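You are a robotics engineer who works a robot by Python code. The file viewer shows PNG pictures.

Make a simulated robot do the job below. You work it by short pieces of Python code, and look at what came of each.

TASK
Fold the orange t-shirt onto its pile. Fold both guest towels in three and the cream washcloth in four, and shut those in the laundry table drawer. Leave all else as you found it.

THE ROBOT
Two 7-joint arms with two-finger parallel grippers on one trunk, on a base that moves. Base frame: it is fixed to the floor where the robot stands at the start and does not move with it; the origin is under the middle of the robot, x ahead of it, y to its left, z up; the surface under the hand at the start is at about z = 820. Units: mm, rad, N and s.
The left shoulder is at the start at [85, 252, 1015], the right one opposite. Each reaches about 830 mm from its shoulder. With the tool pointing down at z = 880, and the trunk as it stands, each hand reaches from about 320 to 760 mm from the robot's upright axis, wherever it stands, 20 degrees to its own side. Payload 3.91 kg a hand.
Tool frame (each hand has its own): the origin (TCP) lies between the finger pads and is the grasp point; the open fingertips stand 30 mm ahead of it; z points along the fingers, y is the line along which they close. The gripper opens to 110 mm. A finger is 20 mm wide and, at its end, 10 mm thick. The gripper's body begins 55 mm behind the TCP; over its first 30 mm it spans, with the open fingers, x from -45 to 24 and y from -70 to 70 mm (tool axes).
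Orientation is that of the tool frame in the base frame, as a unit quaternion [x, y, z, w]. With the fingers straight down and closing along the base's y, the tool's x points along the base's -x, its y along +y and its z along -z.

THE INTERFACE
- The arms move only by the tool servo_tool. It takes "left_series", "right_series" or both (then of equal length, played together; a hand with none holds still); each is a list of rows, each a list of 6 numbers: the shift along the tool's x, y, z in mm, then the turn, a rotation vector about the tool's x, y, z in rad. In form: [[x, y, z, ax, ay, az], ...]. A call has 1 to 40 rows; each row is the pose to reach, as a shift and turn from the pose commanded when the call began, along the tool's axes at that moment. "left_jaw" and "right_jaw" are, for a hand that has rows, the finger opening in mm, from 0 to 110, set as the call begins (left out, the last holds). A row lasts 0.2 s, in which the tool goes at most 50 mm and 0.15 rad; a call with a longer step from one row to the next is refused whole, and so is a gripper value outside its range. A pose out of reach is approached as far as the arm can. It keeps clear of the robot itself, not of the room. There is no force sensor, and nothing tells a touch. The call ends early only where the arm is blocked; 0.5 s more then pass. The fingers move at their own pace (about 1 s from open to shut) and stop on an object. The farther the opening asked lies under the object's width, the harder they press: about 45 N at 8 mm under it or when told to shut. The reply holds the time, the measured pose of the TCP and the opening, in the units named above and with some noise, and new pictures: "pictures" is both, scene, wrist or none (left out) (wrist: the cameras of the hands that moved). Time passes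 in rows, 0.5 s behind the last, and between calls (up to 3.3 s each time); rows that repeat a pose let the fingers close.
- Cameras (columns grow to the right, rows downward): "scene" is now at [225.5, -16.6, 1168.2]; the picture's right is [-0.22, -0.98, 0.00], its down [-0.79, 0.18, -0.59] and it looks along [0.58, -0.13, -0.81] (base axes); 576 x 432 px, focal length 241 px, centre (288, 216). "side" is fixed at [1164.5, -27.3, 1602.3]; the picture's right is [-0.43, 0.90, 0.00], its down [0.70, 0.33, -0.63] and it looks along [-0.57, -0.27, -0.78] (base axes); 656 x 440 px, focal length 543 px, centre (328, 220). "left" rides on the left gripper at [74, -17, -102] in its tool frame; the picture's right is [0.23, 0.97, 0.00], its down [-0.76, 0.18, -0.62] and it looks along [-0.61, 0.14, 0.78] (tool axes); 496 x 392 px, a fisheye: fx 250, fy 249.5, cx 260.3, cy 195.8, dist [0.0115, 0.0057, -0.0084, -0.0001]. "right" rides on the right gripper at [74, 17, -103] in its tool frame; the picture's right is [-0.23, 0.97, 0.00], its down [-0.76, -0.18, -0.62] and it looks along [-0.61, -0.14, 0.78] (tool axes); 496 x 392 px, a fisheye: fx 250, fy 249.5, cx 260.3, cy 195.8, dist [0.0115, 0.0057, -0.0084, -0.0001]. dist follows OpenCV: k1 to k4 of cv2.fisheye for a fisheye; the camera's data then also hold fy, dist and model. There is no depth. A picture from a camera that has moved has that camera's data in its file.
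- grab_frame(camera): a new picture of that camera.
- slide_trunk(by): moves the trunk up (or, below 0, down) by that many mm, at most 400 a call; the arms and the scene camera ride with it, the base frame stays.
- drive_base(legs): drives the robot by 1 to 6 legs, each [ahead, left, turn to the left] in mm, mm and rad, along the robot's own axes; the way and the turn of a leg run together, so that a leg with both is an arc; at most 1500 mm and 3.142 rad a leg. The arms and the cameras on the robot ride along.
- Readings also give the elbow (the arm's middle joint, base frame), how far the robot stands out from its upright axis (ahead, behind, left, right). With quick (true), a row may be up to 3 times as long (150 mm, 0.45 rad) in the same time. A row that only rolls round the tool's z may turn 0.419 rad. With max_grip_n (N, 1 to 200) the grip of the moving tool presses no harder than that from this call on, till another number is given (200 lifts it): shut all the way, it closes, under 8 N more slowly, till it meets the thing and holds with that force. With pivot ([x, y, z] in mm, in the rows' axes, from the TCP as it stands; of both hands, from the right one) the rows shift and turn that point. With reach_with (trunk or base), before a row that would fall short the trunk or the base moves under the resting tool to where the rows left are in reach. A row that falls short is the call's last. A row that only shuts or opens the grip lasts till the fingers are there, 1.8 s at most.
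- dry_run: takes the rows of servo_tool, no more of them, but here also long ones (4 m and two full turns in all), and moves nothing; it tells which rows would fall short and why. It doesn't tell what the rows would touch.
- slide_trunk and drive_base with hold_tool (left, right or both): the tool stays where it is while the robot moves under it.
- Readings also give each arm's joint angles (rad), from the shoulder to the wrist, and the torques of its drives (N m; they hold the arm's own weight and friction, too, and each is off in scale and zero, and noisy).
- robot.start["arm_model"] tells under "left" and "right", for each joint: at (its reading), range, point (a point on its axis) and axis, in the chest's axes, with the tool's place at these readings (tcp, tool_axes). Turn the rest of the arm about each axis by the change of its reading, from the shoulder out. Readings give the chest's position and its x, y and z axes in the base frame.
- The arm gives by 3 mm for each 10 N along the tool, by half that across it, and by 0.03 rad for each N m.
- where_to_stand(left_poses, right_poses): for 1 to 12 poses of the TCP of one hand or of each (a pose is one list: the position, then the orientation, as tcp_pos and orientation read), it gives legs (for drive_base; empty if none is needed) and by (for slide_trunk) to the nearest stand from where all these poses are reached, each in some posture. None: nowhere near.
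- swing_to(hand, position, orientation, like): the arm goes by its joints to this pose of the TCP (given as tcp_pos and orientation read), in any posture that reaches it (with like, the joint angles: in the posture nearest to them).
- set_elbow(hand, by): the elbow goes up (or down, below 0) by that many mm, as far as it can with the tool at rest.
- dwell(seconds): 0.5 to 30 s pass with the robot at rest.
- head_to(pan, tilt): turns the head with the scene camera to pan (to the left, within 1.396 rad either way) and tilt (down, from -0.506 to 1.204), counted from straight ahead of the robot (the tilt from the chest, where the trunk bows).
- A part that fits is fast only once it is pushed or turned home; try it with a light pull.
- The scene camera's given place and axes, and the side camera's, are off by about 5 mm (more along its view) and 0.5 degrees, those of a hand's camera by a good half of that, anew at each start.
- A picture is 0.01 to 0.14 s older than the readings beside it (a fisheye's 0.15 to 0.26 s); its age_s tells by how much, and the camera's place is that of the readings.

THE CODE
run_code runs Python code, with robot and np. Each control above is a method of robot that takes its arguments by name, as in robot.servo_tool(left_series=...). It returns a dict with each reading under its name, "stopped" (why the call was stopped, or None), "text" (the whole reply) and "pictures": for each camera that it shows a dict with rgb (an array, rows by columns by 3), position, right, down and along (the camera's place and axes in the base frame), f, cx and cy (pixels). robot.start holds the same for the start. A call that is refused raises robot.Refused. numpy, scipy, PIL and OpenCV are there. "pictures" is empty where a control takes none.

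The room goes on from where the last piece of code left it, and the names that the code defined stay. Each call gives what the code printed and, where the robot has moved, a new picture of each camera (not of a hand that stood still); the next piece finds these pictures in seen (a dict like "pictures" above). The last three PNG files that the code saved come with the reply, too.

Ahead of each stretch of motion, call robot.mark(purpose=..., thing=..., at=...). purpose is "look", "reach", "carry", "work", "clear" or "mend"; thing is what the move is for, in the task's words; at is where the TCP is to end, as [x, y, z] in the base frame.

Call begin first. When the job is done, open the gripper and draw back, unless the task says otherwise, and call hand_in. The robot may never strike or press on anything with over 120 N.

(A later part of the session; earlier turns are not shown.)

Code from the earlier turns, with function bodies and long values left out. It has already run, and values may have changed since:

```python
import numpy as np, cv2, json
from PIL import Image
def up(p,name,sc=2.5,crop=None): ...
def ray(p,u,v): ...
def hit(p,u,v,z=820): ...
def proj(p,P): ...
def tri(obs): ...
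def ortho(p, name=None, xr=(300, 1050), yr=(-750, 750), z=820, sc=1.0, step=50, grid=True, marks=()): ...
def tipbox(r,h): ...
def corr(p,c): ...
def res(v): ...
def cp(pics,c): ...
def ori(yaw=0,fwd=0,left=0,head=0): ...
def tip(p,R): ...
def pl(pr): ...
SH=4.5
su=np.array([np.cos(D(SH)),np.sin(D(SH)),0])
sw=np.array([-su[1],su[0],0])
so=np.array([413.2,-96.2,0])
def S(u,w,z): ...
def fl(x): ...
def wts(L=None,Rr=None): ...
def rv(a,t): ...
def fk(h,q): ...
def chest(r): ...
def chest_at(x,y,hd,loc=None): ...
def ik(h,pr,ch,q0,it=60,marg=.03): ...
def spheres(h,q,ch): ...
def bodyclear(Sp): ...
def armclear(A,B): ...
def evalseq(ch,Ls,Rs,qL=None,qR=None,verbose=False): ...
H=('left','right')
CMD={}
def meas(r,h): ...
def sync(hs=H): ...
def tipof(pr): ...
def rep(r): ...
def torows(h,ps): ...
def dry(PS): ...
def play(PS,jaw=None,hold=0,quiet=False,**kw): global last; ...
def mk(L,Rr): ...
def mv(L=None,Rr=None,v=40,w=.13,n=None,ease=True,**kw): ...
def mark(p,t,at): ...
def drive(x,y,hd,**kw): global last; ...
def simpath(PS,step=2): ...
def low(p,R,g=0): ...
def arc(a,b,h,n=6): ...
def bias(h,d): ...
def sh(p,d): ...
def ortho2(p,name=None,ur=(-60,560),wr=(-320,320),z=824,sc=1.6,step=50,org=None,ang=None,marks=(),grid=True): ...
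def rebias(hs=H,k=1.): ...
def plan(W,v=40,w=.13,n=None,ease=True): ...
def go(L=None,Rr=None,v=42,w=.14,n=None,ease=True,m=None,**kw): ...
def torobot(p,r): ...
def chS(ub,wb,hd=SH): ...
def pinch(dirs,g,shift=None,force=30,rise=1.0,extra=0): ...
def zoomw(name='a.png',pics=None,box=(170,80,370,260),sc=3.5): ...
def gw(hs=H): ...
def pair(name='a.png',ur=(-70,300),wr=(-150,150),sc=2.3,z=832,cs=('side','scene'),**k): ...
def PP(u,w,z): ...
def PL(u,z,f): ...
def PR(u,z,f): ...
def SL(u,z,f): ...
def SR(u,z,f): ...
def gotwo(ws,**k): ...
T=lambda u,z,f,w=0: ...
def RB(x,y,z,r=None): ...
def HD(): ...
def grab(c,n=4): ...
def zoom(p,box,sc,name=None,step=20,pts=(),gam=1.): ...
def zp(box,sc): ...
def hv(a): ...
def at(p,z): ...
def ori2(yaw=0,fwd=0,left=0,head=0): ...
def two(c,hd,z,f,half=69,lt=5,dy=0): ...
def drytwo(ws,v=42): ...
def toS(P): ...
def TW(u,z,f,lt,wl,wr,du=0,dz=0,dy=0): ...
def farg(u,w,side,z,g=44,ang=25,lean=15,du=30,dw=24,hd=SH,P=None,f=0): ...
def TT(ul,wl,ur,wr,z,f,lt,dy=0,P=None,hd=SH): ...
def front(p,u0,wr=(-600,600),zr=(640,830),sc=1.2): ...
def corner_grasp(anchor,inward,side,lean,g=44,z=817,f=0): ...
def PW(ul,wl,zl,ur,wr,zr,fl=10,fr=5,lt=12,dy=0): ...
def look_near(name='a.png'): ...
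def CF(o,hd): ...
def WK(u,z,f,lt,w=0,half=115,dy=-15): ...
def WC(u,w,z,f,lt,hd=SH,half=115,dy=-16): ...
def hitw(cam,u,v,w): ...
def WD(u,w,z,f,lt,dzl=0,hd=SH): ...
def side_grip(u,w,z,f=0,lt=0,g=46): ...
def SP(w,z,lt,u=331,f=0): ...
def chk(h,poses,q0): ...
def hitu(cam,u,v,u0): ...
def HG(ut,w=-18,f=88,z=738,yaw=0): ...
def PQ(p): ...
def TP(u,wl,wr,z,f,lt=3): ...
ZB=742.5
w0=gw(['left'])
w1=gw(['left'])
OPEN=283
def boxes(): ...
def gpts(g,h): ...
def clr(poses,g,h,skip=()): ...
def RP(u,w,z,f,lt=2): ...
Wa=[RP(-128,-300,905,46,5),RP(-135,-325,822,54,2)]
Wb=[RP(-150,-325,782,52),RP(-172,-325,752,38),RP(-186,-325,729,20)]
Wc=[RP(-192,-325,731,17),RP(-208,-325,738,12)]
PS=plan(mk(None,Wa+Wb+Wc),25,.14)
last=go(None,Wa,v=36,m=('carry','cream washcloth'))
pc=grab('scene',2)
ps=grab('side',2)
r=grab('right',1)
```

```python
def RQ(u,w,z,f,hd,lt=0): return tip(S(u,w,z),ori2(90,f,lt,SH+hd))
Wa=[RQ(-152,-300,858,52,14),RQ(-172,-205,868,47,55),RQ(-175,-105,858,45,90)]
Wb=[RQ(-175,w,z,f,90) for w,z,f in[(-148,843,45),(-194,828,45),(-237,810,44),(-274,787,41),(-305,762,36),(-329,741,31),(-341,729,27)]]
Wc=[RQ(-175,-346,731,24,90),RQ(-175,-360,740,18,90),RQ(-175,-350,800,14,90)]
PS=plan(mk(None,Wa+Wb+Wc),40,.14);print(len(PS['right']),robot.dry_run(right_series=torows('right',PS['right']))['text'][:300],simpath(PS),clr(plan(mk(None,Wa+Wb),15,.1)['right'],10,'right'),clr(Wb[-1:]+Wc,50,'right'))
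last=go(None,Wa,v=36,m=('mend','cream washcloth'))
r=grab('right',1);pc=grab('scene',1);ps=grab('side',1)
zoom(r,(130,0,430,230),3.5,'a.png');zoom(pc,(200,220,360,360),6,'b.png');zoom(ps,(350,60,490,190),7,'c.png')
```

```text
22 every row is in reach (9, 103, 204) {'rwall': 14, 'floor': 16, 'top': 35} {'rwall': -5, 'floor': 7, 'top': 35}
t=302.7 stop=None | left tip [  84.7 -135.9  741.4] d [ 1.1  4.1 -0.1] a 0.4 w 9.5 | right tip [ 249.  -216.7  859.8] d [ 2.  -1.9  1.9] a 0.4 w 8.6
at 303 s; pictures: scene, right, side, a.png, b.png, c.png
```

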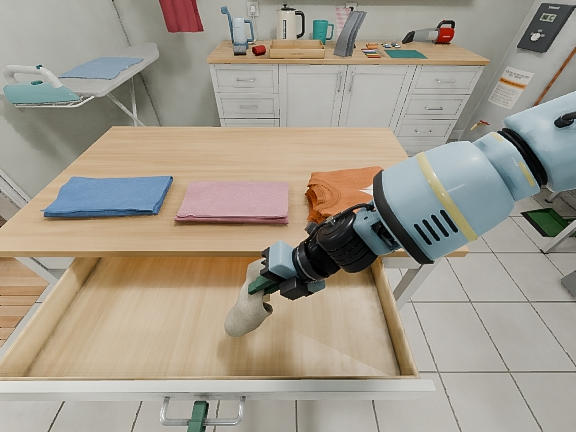

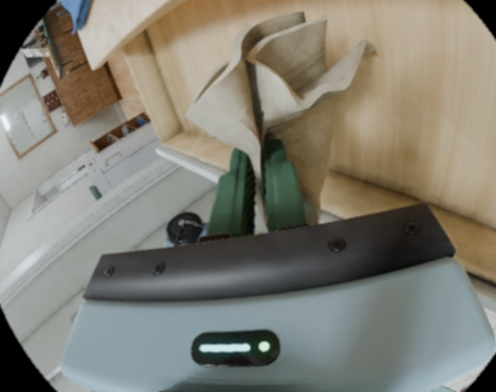

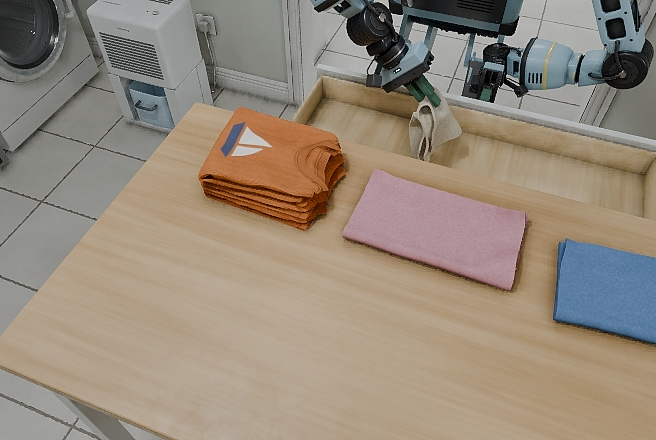

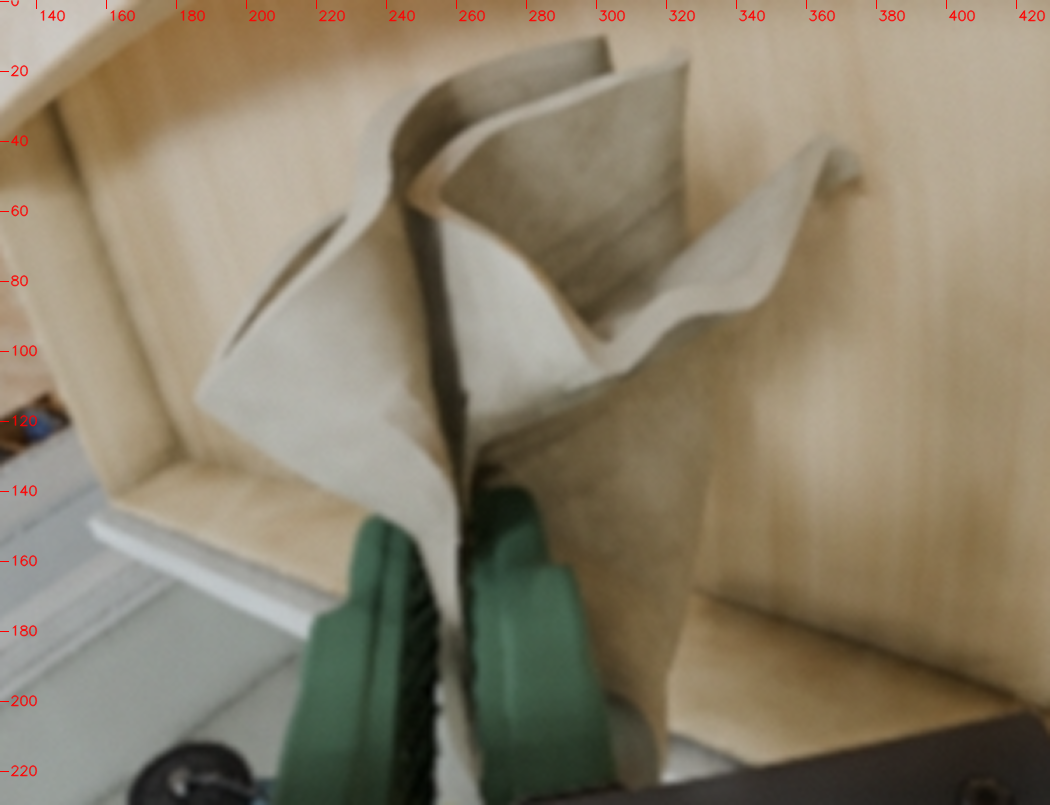

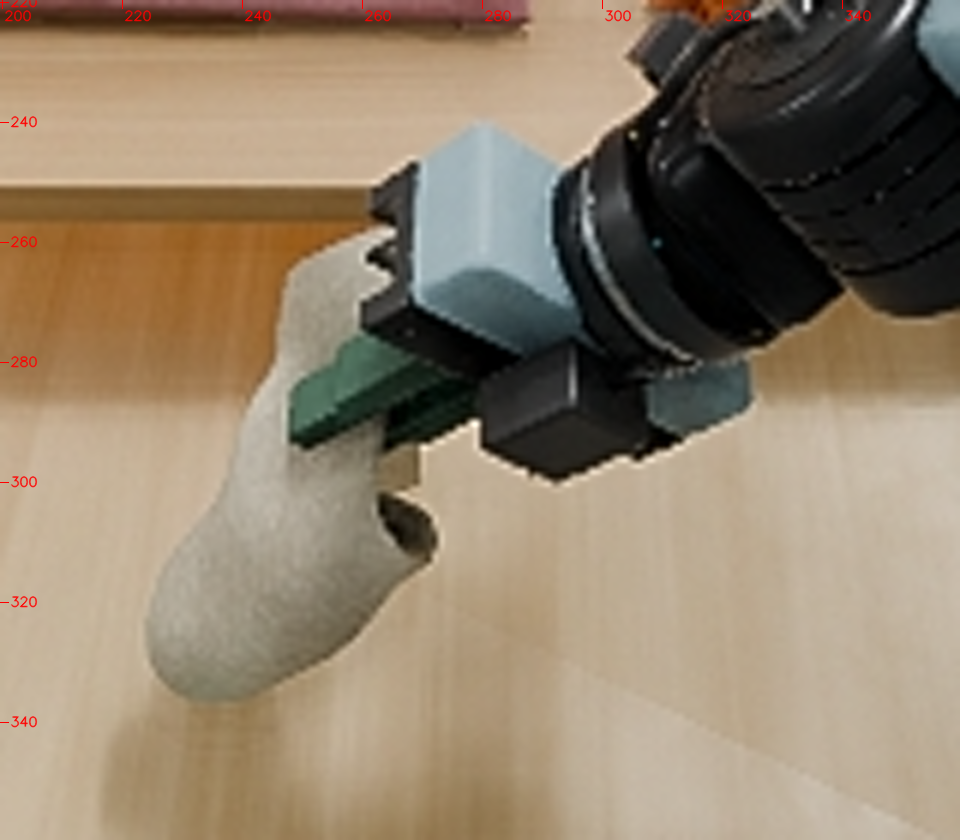

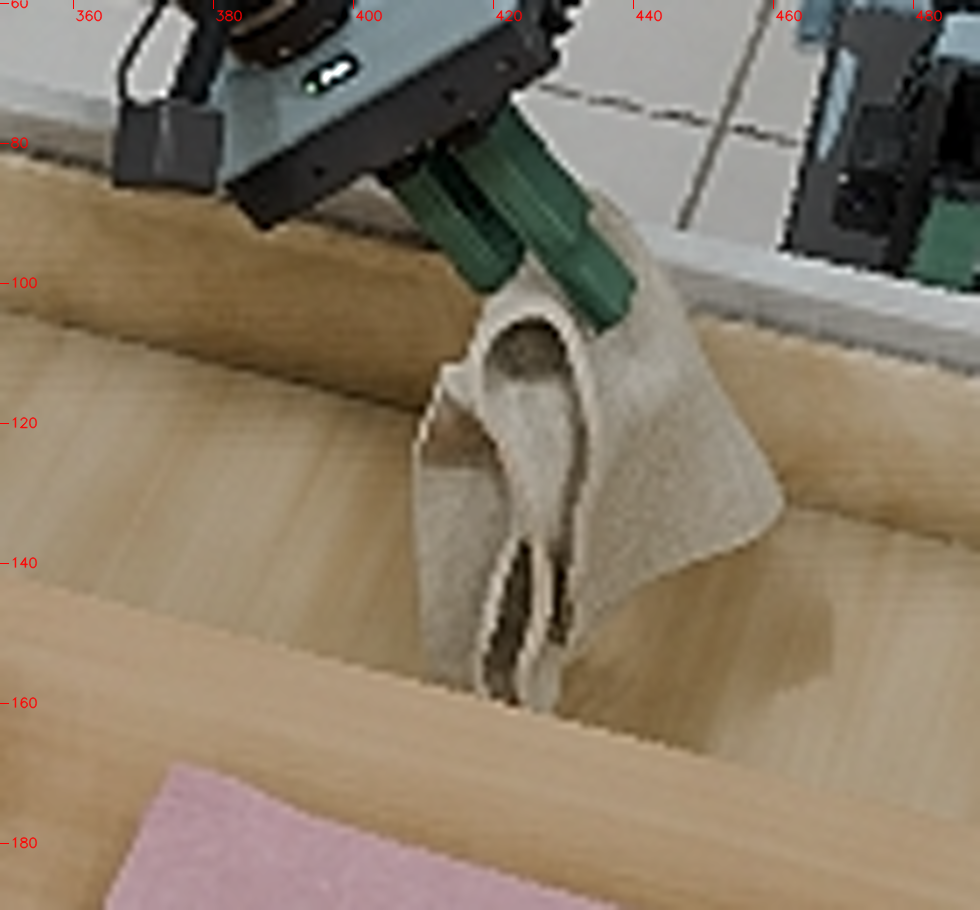

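```python
r=grab('right',1);print([toS(hit(r,375,52,z)).round() for z in(707,720,735)],toS(tipof(CMD['right'])))
Wb=[RQ(-175,w,z,f,90) for w,z,f in[(-140,866,46),(-187,854,47),(-233,837,47),(-274,814,45),(-300,792,42)]]
PS={'right':Wb};assert 'every row' in robot.dry_run(right_series=torows('right',Wb))['text']
mark('carry','cream washcloth',RQ(-175,-341,729,27,90)[0])
last=play(PS)
r=grab('right',1);pc=grab('scene',1);ps=grab('side',1)
zoom(r,(130,0,430,230),3.5,'a.png');zoom(pc,(260,230,420,370),6,'b.png');zoom(ps,(290,50,430,170),7,'c.png')
```

```text
[array([-138., -123.,  707.]), array([-136., -128.,  720.]), array([-134., -134.,  735.])] [-175. -105.  858.]
t=309.3 stop=None | left tip [  84.4 -135.9  741.4] d [ 0.8  4.1 -0.1] a 0.4 w 9.5 | right tip [ 265.7 -407.9  792.2] d [3.3 1.2 0.3] a 0.3 w 8.6
at 309 s; pictures: scene, right, side, a.png, b.png, c.png
```

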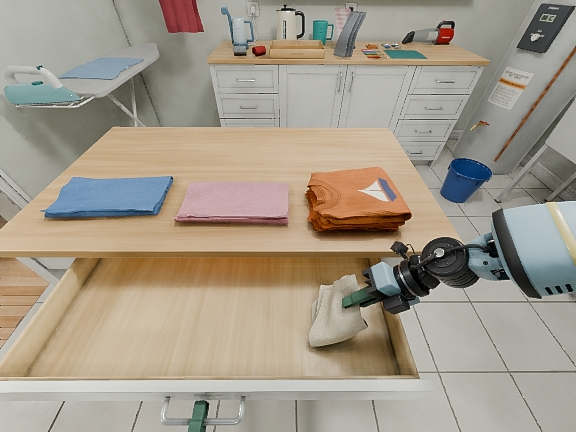

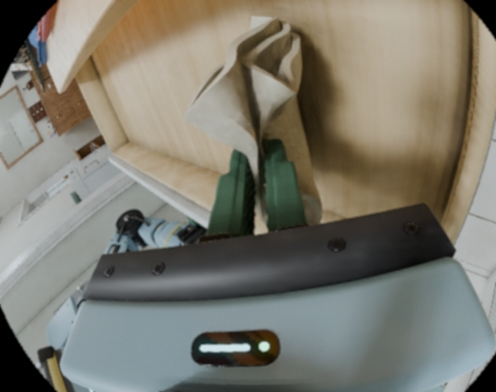

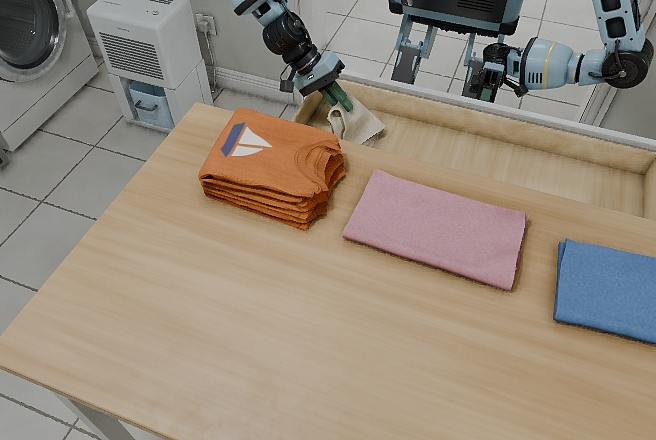

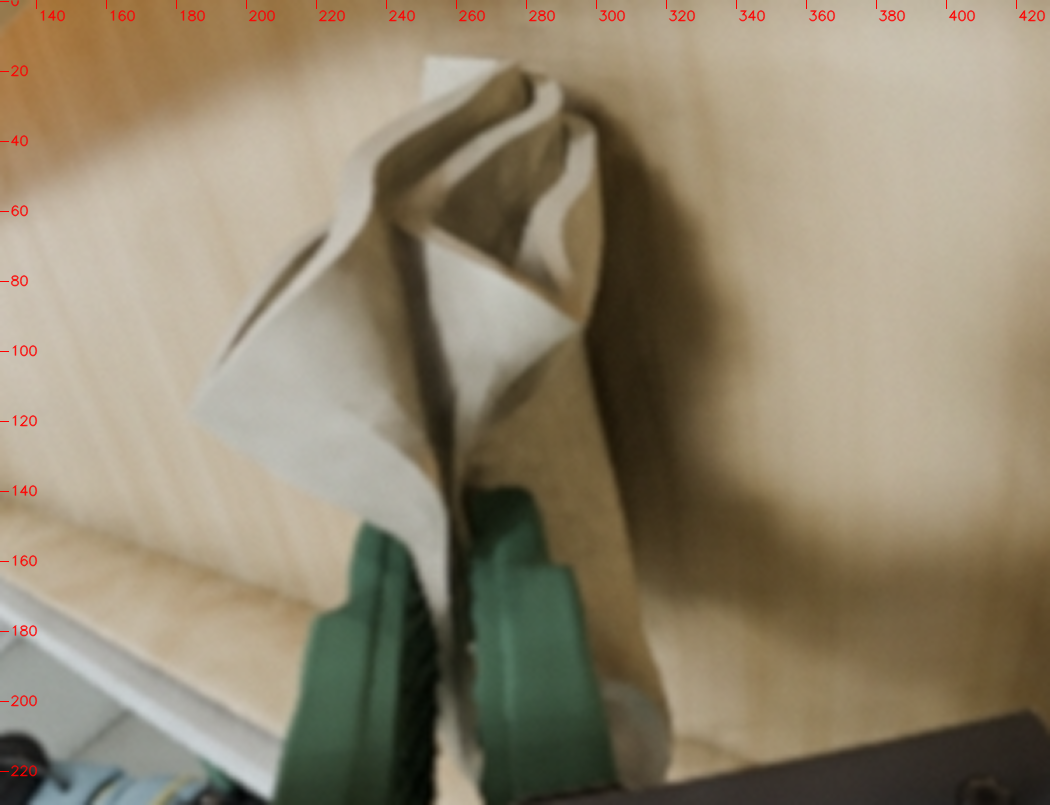

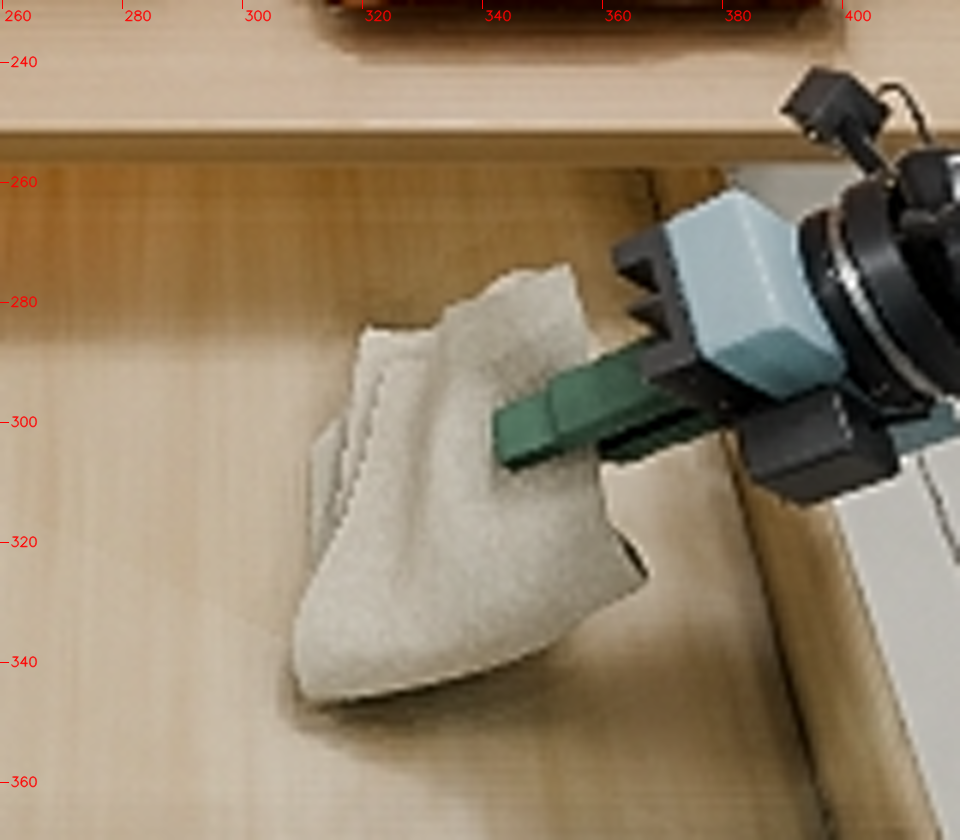

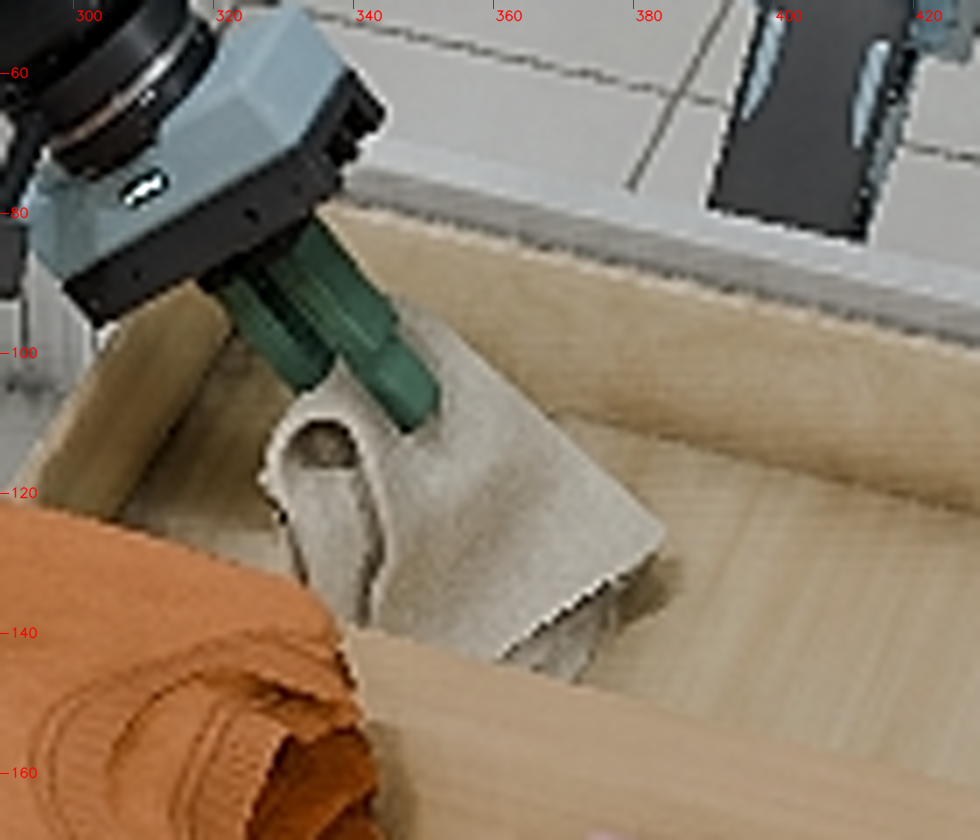

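```python
Wb=[RQ(-175,w,z,f,90) for w,z,f in[(-323,765,35),(-337,744,26),(-344,729,17)]]
Wc=[RQ(-175,-346,733,14,90),RQ(-175,-358,738,8,90),RQ(-175,-364,752,5,90)]
print(clr(plan(mk(None,Wb),10,.1)['right'],10,'right'),[clr([w],48,'right') for w in Wb[-1:]+Wc])
last=go(None,Wb,v=20,m=('carry','cream washcloth'))
r=grab('right',2);pc=grab('scene',2)
zoom(r,(130,0,430,230),3.5,'a.png');zoom(pc,(280,240,420,370),6,'b.png')
```

```text
{'rwall': 25, 'floor': 19, 'top': 37} [{'rwall': 7, 'floor': 13, 'top': 37}, {'rwall': 10, 'floor': 19, 'top': 40}, {'rwall': 3, 'floor': 27}, {'rwall': 7}]
t=311.1 stop=None | left tip [  84.3 -136.   741.4] d [ 0.7  4.  -0.1] a 0.4 w 9.5 | right tip [ 267.8 -452.7  729.5] d [2.1 0.3 0.5] a 0.5 w 8.6
at 311 s; pictures: scene, right, side, a.png, b.png
```

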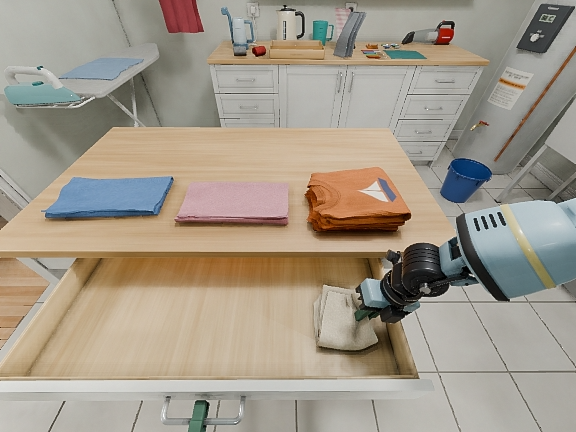

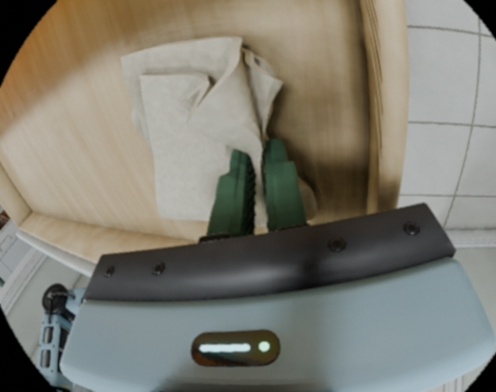

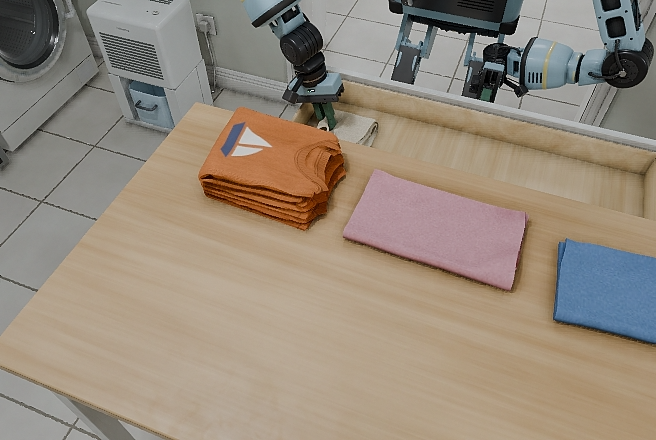

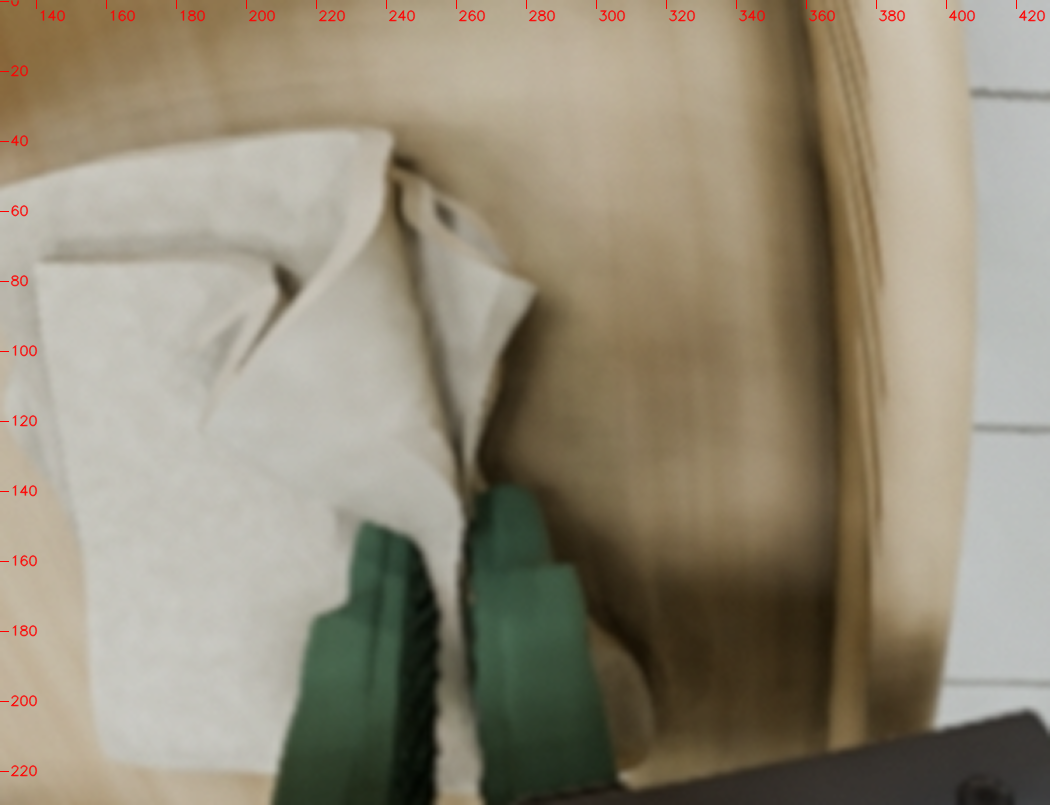

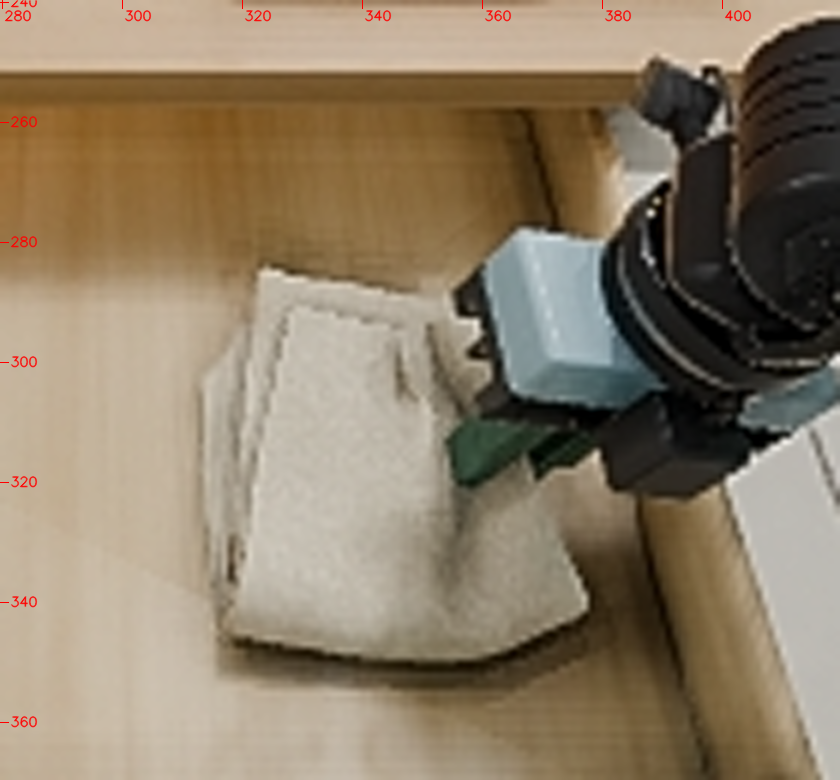

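```python
Wc=[RQ(-175,-345,732,14,90),RQ(-175,-356,735,7,90),RQ(-175,-367,739,1,90),RQ(-175,-369,765,0,90),RQ(-175,-362,800,2,88)]
print([clr([w],44,'right') for w in Wc])
mark('clear','cream washcloth',Wc[-1][0])
last=go(None,Wc,v=[5,9,9,25,35],w=.1,ease=False,jaw={'right':44})
r=grab('right',3);pc=grab('scene',4)
zoom(r,(60,0,400,260),3.2,'a.png');zoom(pc,(280,240,420,370),6,'b.png')
```

```text
[{'rwall': 13, 'floor': 18, 'top': 39}, {'rwall': 8, 'floor': 25}, {'rwall': 1, 'floor': 32}, {'rwall': 7}, {'rwall': 32}]
t=312.8 stop=None | left tip [  84.3 -136.   741.4] d [ 0.7  4.  -0.1] a 0.3 w 9.5 | right tip [ 268.1 -469.6  800. ] d [1.  1.3 0. ] a 0.2 w 43.7
at 313 s; pictures: scene, right, side, a.png, b.png
```

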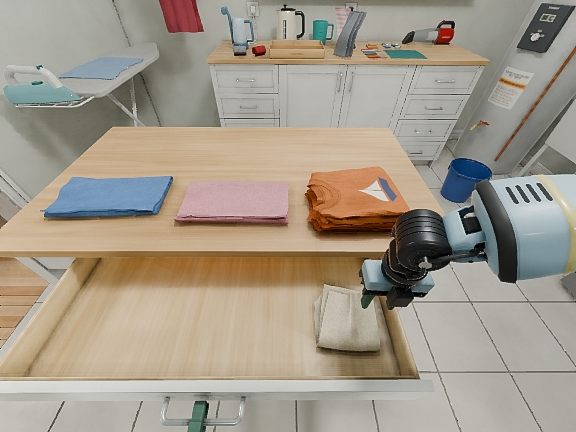

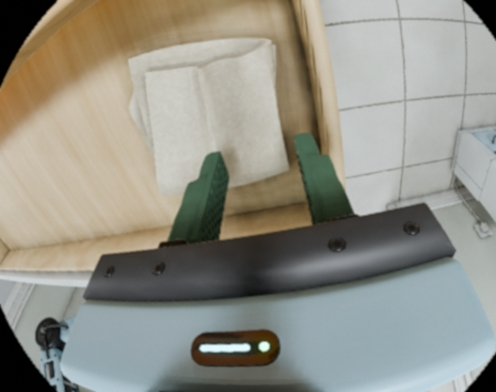

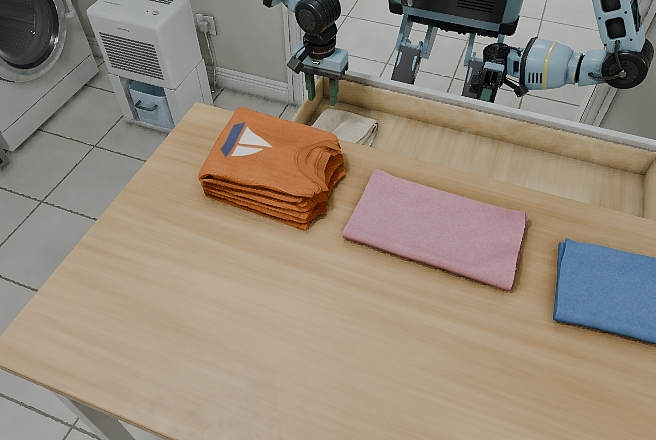

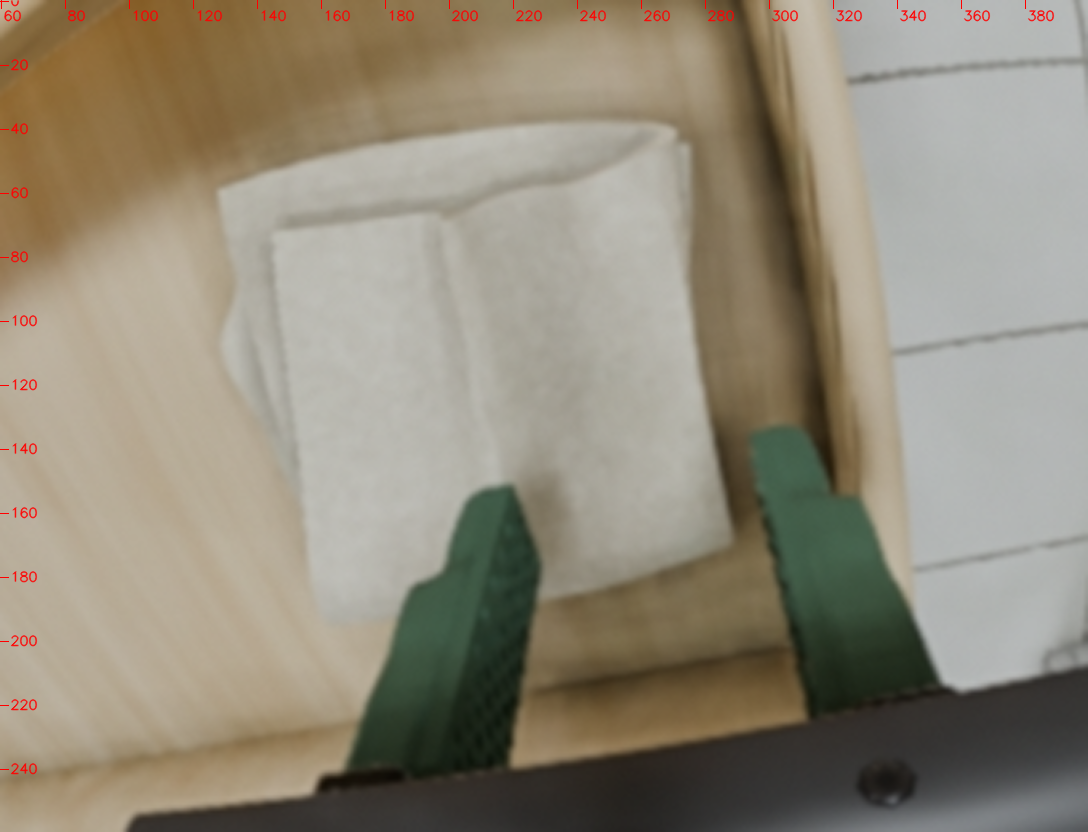

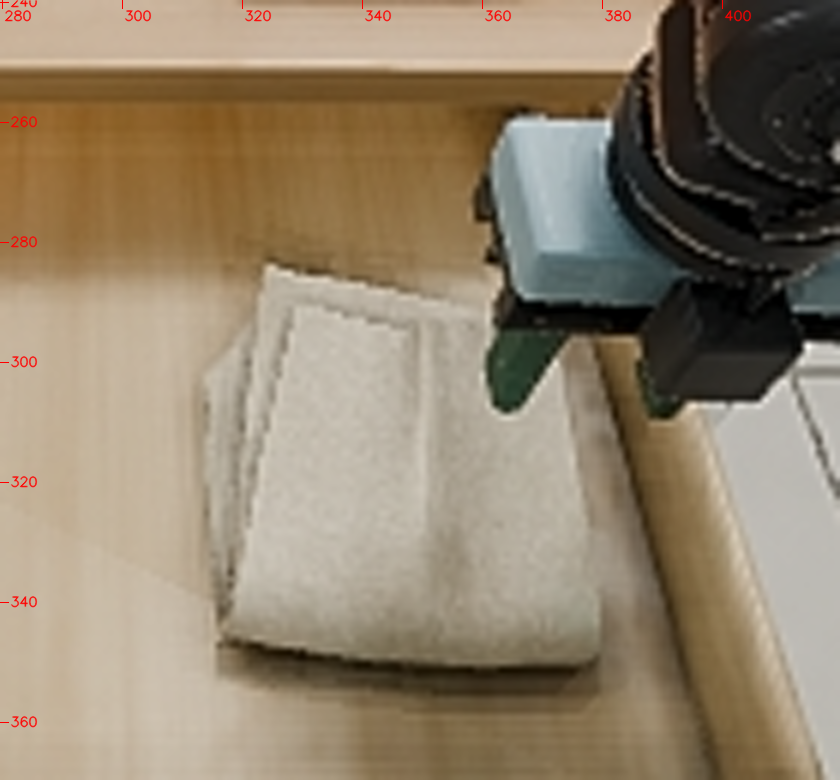

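```python
r=grab('right',12);pc=grab('scene',12);ps=grab('side',12)
def enh(p,lo=90,hi=230):
    q=dict(p);q['rgb']=np.clip((p['rgb'].astype(float)-lo)/(hi-lo)*255,0,255).astype(np.uint8);return q
Image.fromarray(np.hstack([ortho2(enh(p),None,ur=(-290,-70),wr=(-410,-210),z=712,sc=3.6,step=50) for p in(pc,r)])).save('a.png')
zoom(enh(r),(105,45,185,165),9,'b.png');zoom(enh(ps,60,200),(340,105,390,155),16,'c.png')
```

```text
at 313 s; pictures: a.png, b.png, c.png
```

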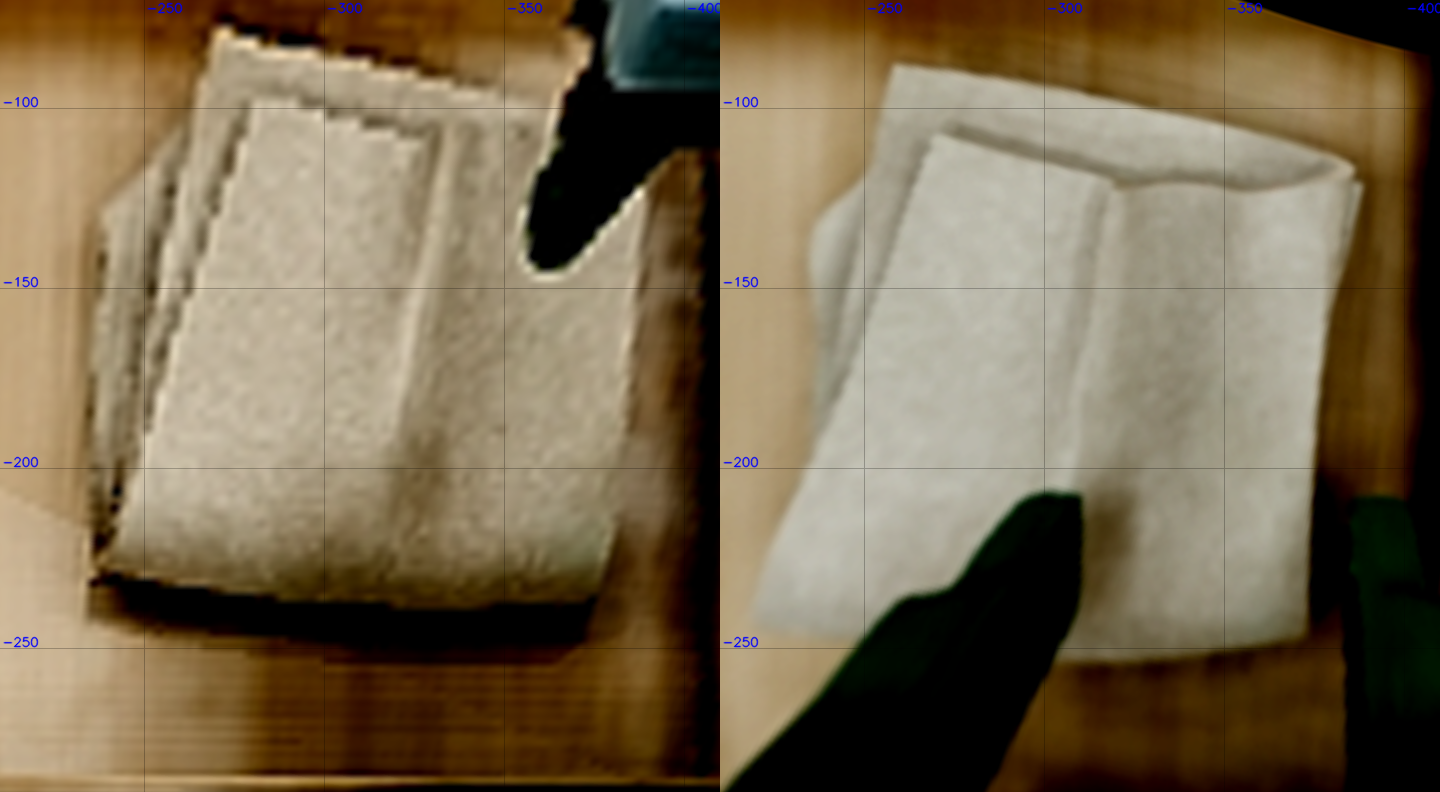

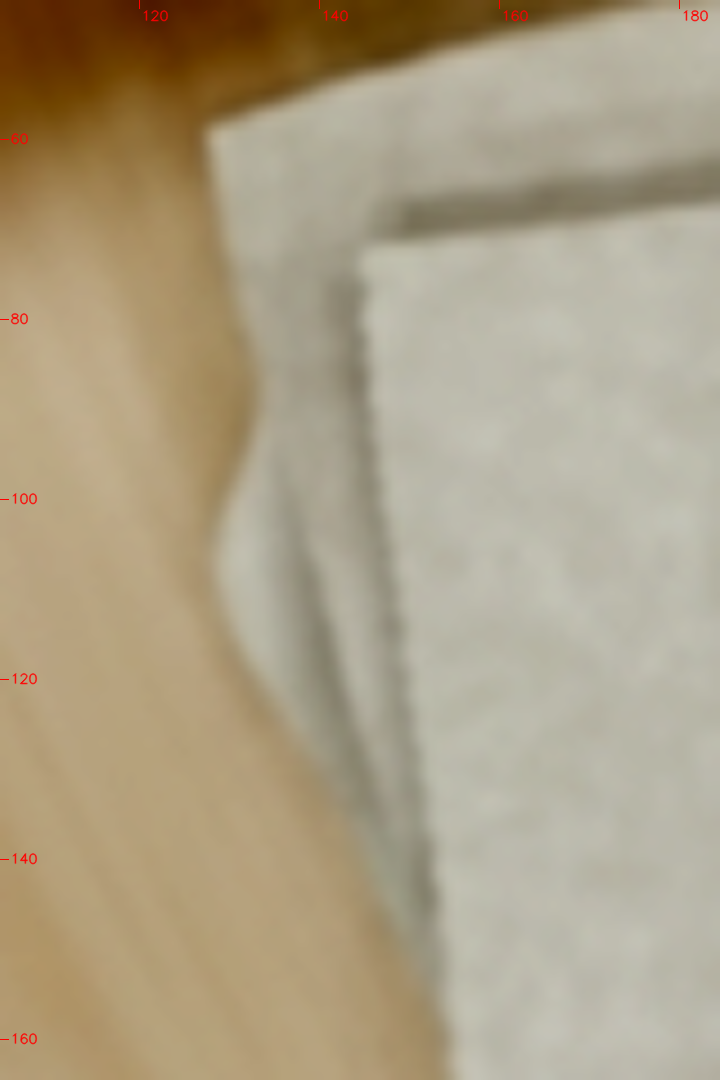

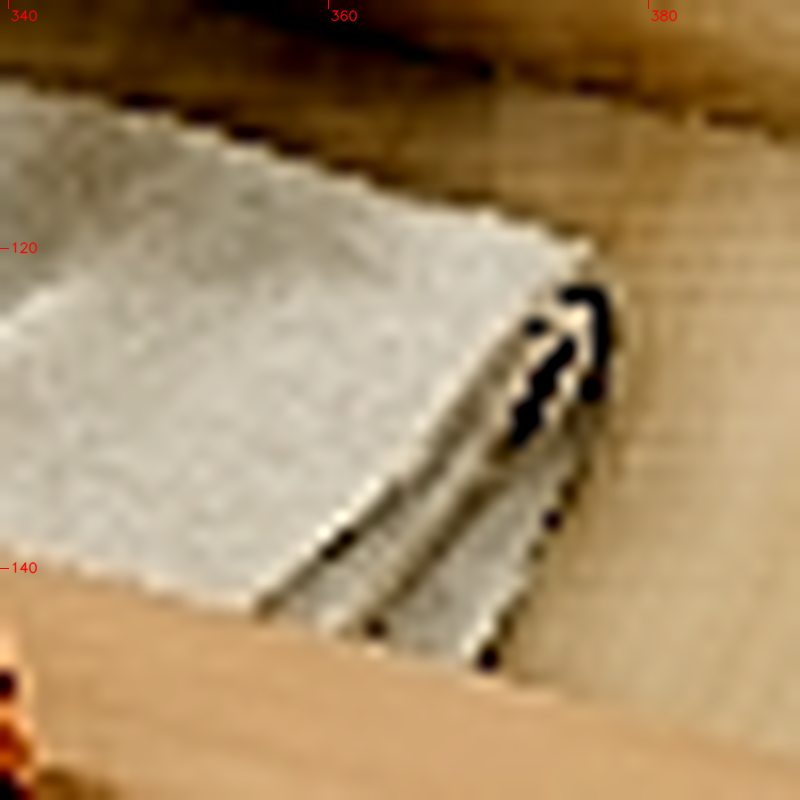

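```python
pair('a.png',ur=(0,260),wr=(-220,160),sc=2,z=830)
Ls=[HG(-394,-16,88,ZB),HG(-392,0,88,800),HG(-350,15,88,868),HG(-230,10,78,900),tip(S(-110,-10,905),ori2(-90,45,-3,SH)),tip(S(-60,-26,900),ori2(-90,20,-3,SH))]
Rs=[RQ(-175,-360,815,3,86),RQ(-172,-350,845,6,76),RQ(-165,-330,880,10,60),RQ(-140,-295,915,15,38),RQ(-100,-260,932,19,15),tip(S(-60,-236,935),ori2(90,20,3,SH))]
PS=plan(mk(Ls,Rs),42,.14);r=robot.dry_run(**{h+'_series':torows(h,p[:40]) for h,p in PS.items()});print(len(PS['left']),r['text'][:500],simpath(PS),clr(PS['left'][2:],56,'left'),clr(PS['right'],56,'right'))
ch=chest(last);q=last['left_joint angles']
for p in PS['left'][::2]:
    q,e,pts=ik('left',p,ch,q);print(toS(tipof(p)).round(),round(e),'elbow',toS(pts[3]).round(),'wrist',toS(pts[5]).round())
print(toS(np.array(last['left_elbow'])))
```

```text
17 left hand would fall short: row 3, 4, 5, 6, 7, 8, 9, 10, 11, 12, 13, 14, 15, 16, 17 (row 3: the arm would meet the robot's body; short by 46.0 mm and 0.0 rad; another posture of the arm reaches the last pose; with reach_with the robot looks for a place from which the rows are in reach) (44, 12, 68) {'panel': 36, 'bar': 8} {'rwall': 36}
[-354.  -17.  742.] 0 elbow [-513.  270.  844.] wrist [-574.  -17.  749.]
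[-366.   -2.  792.] 0 elbow [-518.  293.  860.] wrist [-586.   -2.  800.]
[-333.   14.  860.] 0 elbow [-502.  318.  883.] wrist [-553.   14.  867.]
[-264.   14.  885.] 39 elbow [-487.  311.  878.] wrist [-478.    2.  881.]
[-192.    9.  896.] 44 elbow [-463.  288.  865.] wrist [-389.   -6.  926.]
[-146.   -0.  904.] 26 elbow [-409.  252.  861.] wrist [-318.   -4. 1006.]
[-109.  -10.  905.] 0 elbow [-360.  227.  875.] wrist [-2.630e+02  1.000e+00  1.062e+03]
[-77. -20. 902.] 0 elbow [-312.  193.  897.] wrist [-185.   -8. 1093.]
[-60. -26. 900.] 0 elbow [-279.  202.  940.] wrist [-135.  -14. 1106.]
[-504.3  274.9  845.3]
at 313 s; pictures: scene, side, a.png
```

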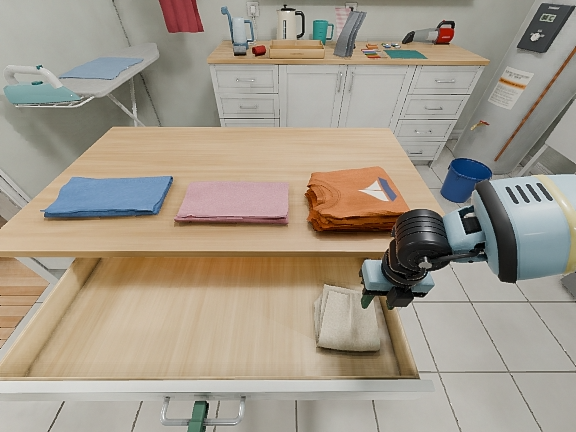

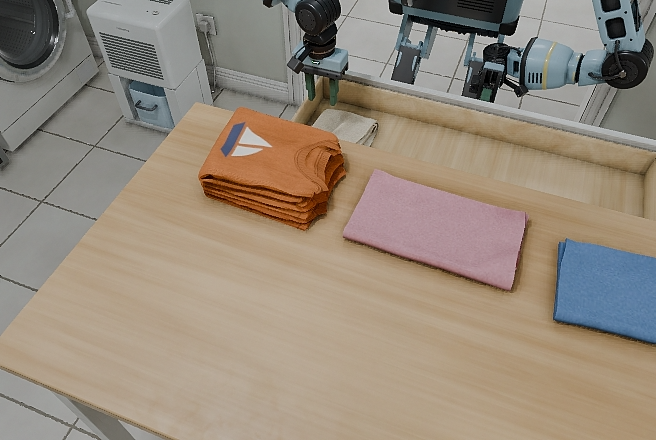

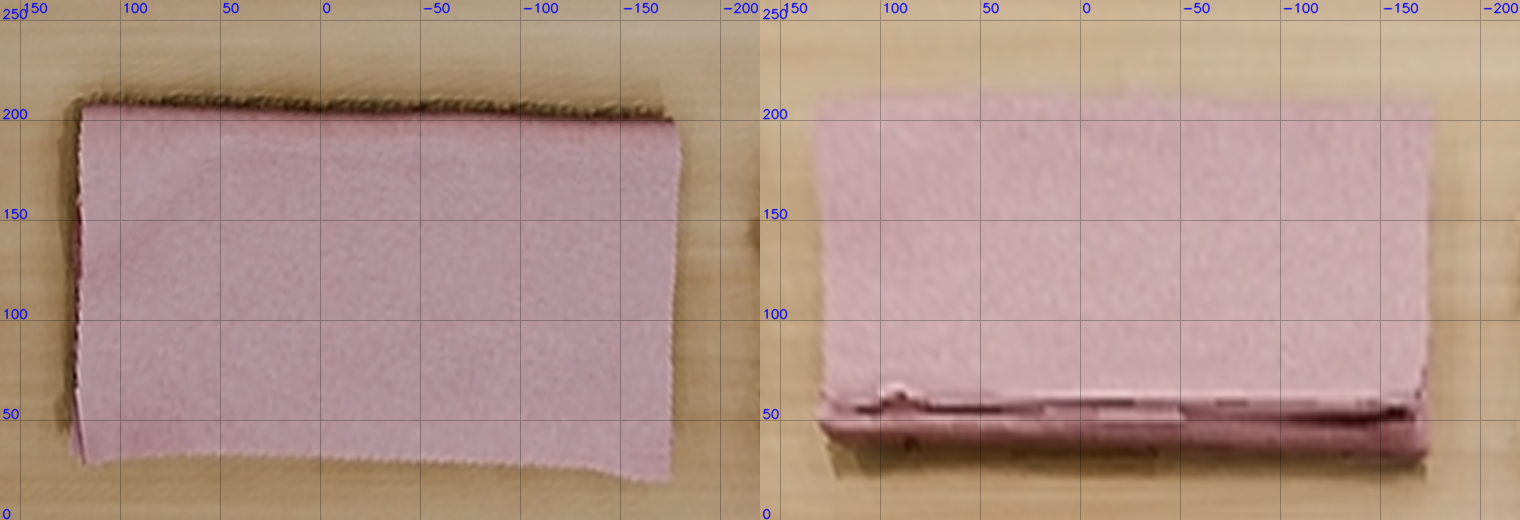

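```python
def WR(uw,w,z,f,lt=0,yaw=-90):
    R=ori2(yaw,f,lt,SH);return (S(uw,w,z)+R.apply([0,0,190]),R)
Ls=[HG(-396,-12,88,ZB),WR(-584,80,775,94),WR(-545,135,828,101),WR(-455,130,862,99),WR(-365,90,925,80),WR(-270,30,1015,52),tip(S(-70,-26,895),ori2(-90,22,-3,SH))]
Rs=[RQ(-175,-360,812,3,86),RQ(-173,-352,835,5,78),RQ(-168,-340,860,8,66),RQ(-158,-322,888,11,52),RQ(-138,-295,915,15,36),RQ(-100,-262,932,19,16),tip(S(-70,-236,935),ori2(90,20,3,SH))]
PS=plan(mk(Ls,Rs),[20]+[44]*6,.14);r=robot.dry_run(**{h+'_series':torows(h,p[:40]) for h,p in PS.items()});print(len(PS['left']),r['text'][:500],simpath(PS),clr(PS['left'][3:],56,'left'),clr(PS['right'],56,'right'))
ch=chest(last);q=last['left_joint angles']
np.set_printoptions(suppress=True)
for p in PS['left'][::1]:
    q,e,pts=ik('left',p,ch,q);print(toS(tipof(p)).round(),round(e),'elbow',toS(pts[3]).round(),'wrist',toS(pts[5]).round(),clr([p],56,'left'))
```

```text
23 every row is in reach (3, 98, 70) {'panel': 25, 'bar': 3} {'rwall': 31}
[-342.  -17.  742.] 0 elbow [-507.  271.  845.] wrist [-562.  -17.  750.] {'panel': 18, 'fwall': 37, 'floor': 39, 'bar': 21}
[-360.  -15.  742.] 0 elbow [-516.  272.  845.] wrist [-580.  -15.  749.] {'panel': 36, 'bar': 21}
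[-370.  -12.  742.] 0 elbow [-521.  273.  845.] wrist [-590.  -12.  750.] {'bar': 22}
[-369.   10.  752.] 0 elbow [-520.  291.  858.] wrist [-589.   10.  751.] {'bar': 14}
[-366.   53.  773.] 0 elbow [-518.  327.  889.] wrist [-586.   53.  764.] {'bar': 3}
[-364.   87.  797.] 0 elbow [-518.  354.  920.] wrist [-583.   87.  779.] {'panel': 39, 'bar': 21}
[-353.  114.  829.] 0 elbow [-517.  377.  954.] wrist [-572.  114.  801.] {'panel': 27}
[-337.  133.  861.] 0 elbow [-515.  393.  985.] wrist [-554.  133.  823.] {'panel': 37}
[-314.  135.  879.] 0 elbow [-510.  398.  998.] wrist [-531.  135.  838.] {}
[-276.  133.  891.] 0 elbow [-500.  401. 1007.] wrist [-493.  133.  854.] {'panel': 33}
[-237.  130.  896.] 0 elbow [-487.  400. 1009.] wrist [-454.  130.  863.] {'panel': 25}
[-200.  120.  893.] 0 elbow [-472.  398. 1010.] wrist [-420.  120.  886.] {'panel': 32}
[-167.  102.  889.] 3 elbow [-451.  389. 1001.] wrist [-385.  102.  906.] {}
[-144.   86.  886.] 4 elbow [-430.  379.  993.] wrist [-357.   86.  928.] {}
[-127.   72.  883.] 2 elbow [-409.  369.  990.] wrist [-335.   71.  952.] {}
[-114.   56.  881.] 0 elbow [-386.  356.  989.] wrist [-313.   56.  976.] {}
[-104.   42.  880.] 0 elbow [-362.  342.  989.] wrist [-290.   42.  998.] {}
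[-95.  28. 880.] 0 elbow [-340.  327.  992.] wrist [-266.   28. 1018.] {}
[-87.  14. 880.] 0 elbow [-320.  313.  998.] wrist [-240.   17. 1038.] {}
[-80.   1. 883.] 0 elbow [-302.  298. 1004.] wrist [-214.    7. 1058.] {}
[-75. -11. 888.] 0 elbow [-286.  282. 1010.] wrist [-186.   -3. 1077.] {}
[-71. -21. 892.] 0 elbow [-273.  267. 1016.] wrist [-163.  -11. 1092.] {}
[-70. -26. 895.] 0 elbow [-268.  260. 1018.] wrist [-152.  -14. 1099.] {}
at 313 s; pictures: scene, side
```

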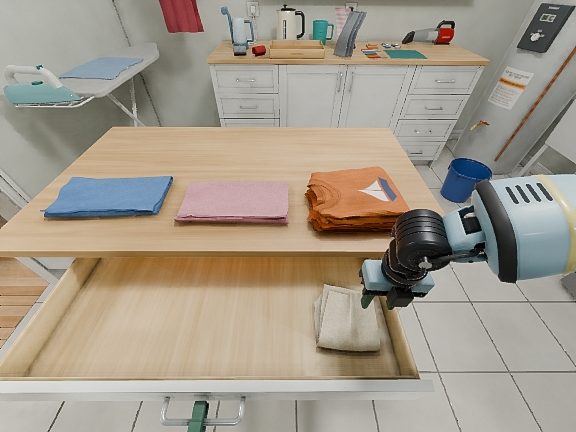

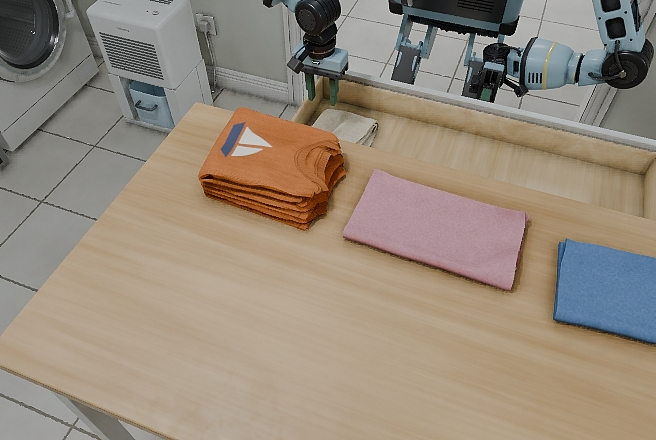

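```python
Ls=[HG(-404,-12,88,ZB),WR(-596,80,772,93),WR(-550,135,828,101),WR(-455,130,862,99),WR(-365,90,925,80),WR(-270,30,1015,52),tip(S(-70,-26,895),ori2(-90,22,-3,SH))]
PS=plan(mk(Ls,Rs),[22]+[44]*6,.14);PS={h:[CMD[h]]+p for h,p in PS.items()}
r=robot.dry_run(**{h+'_series':torows(h,p[:40]) for h,p in PS.items()});print(r['text'][:300],clr(PS['left'][4:],56,'left'))
assert 'every row' in r['text']
mark('reach','pink guest towel',S(62,79,850))
last=play(PS,jaw=56)
P=S(-552,-60,0);last=drive(P[0],P[1],SH)
print(toS(np.r_[last['robot x, y, heading'][:2],0]),[toS(tipof(CMD[h])).round() for h in H])
pair('a.png',ur=(0,260),wr=(-220,160),sc=2,z=830)
pc=grab('scene',6);Image.fromarray(ortho2(pc,None,ur=(-340,-20),wr=(-450,420),z=712,sc=1.6)).save('b.png')
```

```text
every row is in reach {'panel': 27, 'bar': 15}
t=318.5 stop=None | left tip [ 343.4 -127.   895.7] d [-1.9  0.5  0.7] a 0.3 w 55.9 | right tip [ 362.7 -339.   936.4] d [ 0.8 -2.   1.4] a 0.2 w 55.6 
None [-135.5, -202.3, 0.084] [-89.9, -195.8, 1133.5]
t=320.4 stop=None | left tip [377.1 -20.9 894.6] d [0. 0. 0.] a 0.0 w 55.9 | right tip [ 395.3 -233.4  936.5] d [0. 0. 0.] a 0.0 w 55.6 
[-555.3  -62.7    0. ] [array([-30.,  78., 895.]), array([ -29., -135.,  936.])]
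at 320 s; pictures: scene, right, left, side, a.png, b.png
```

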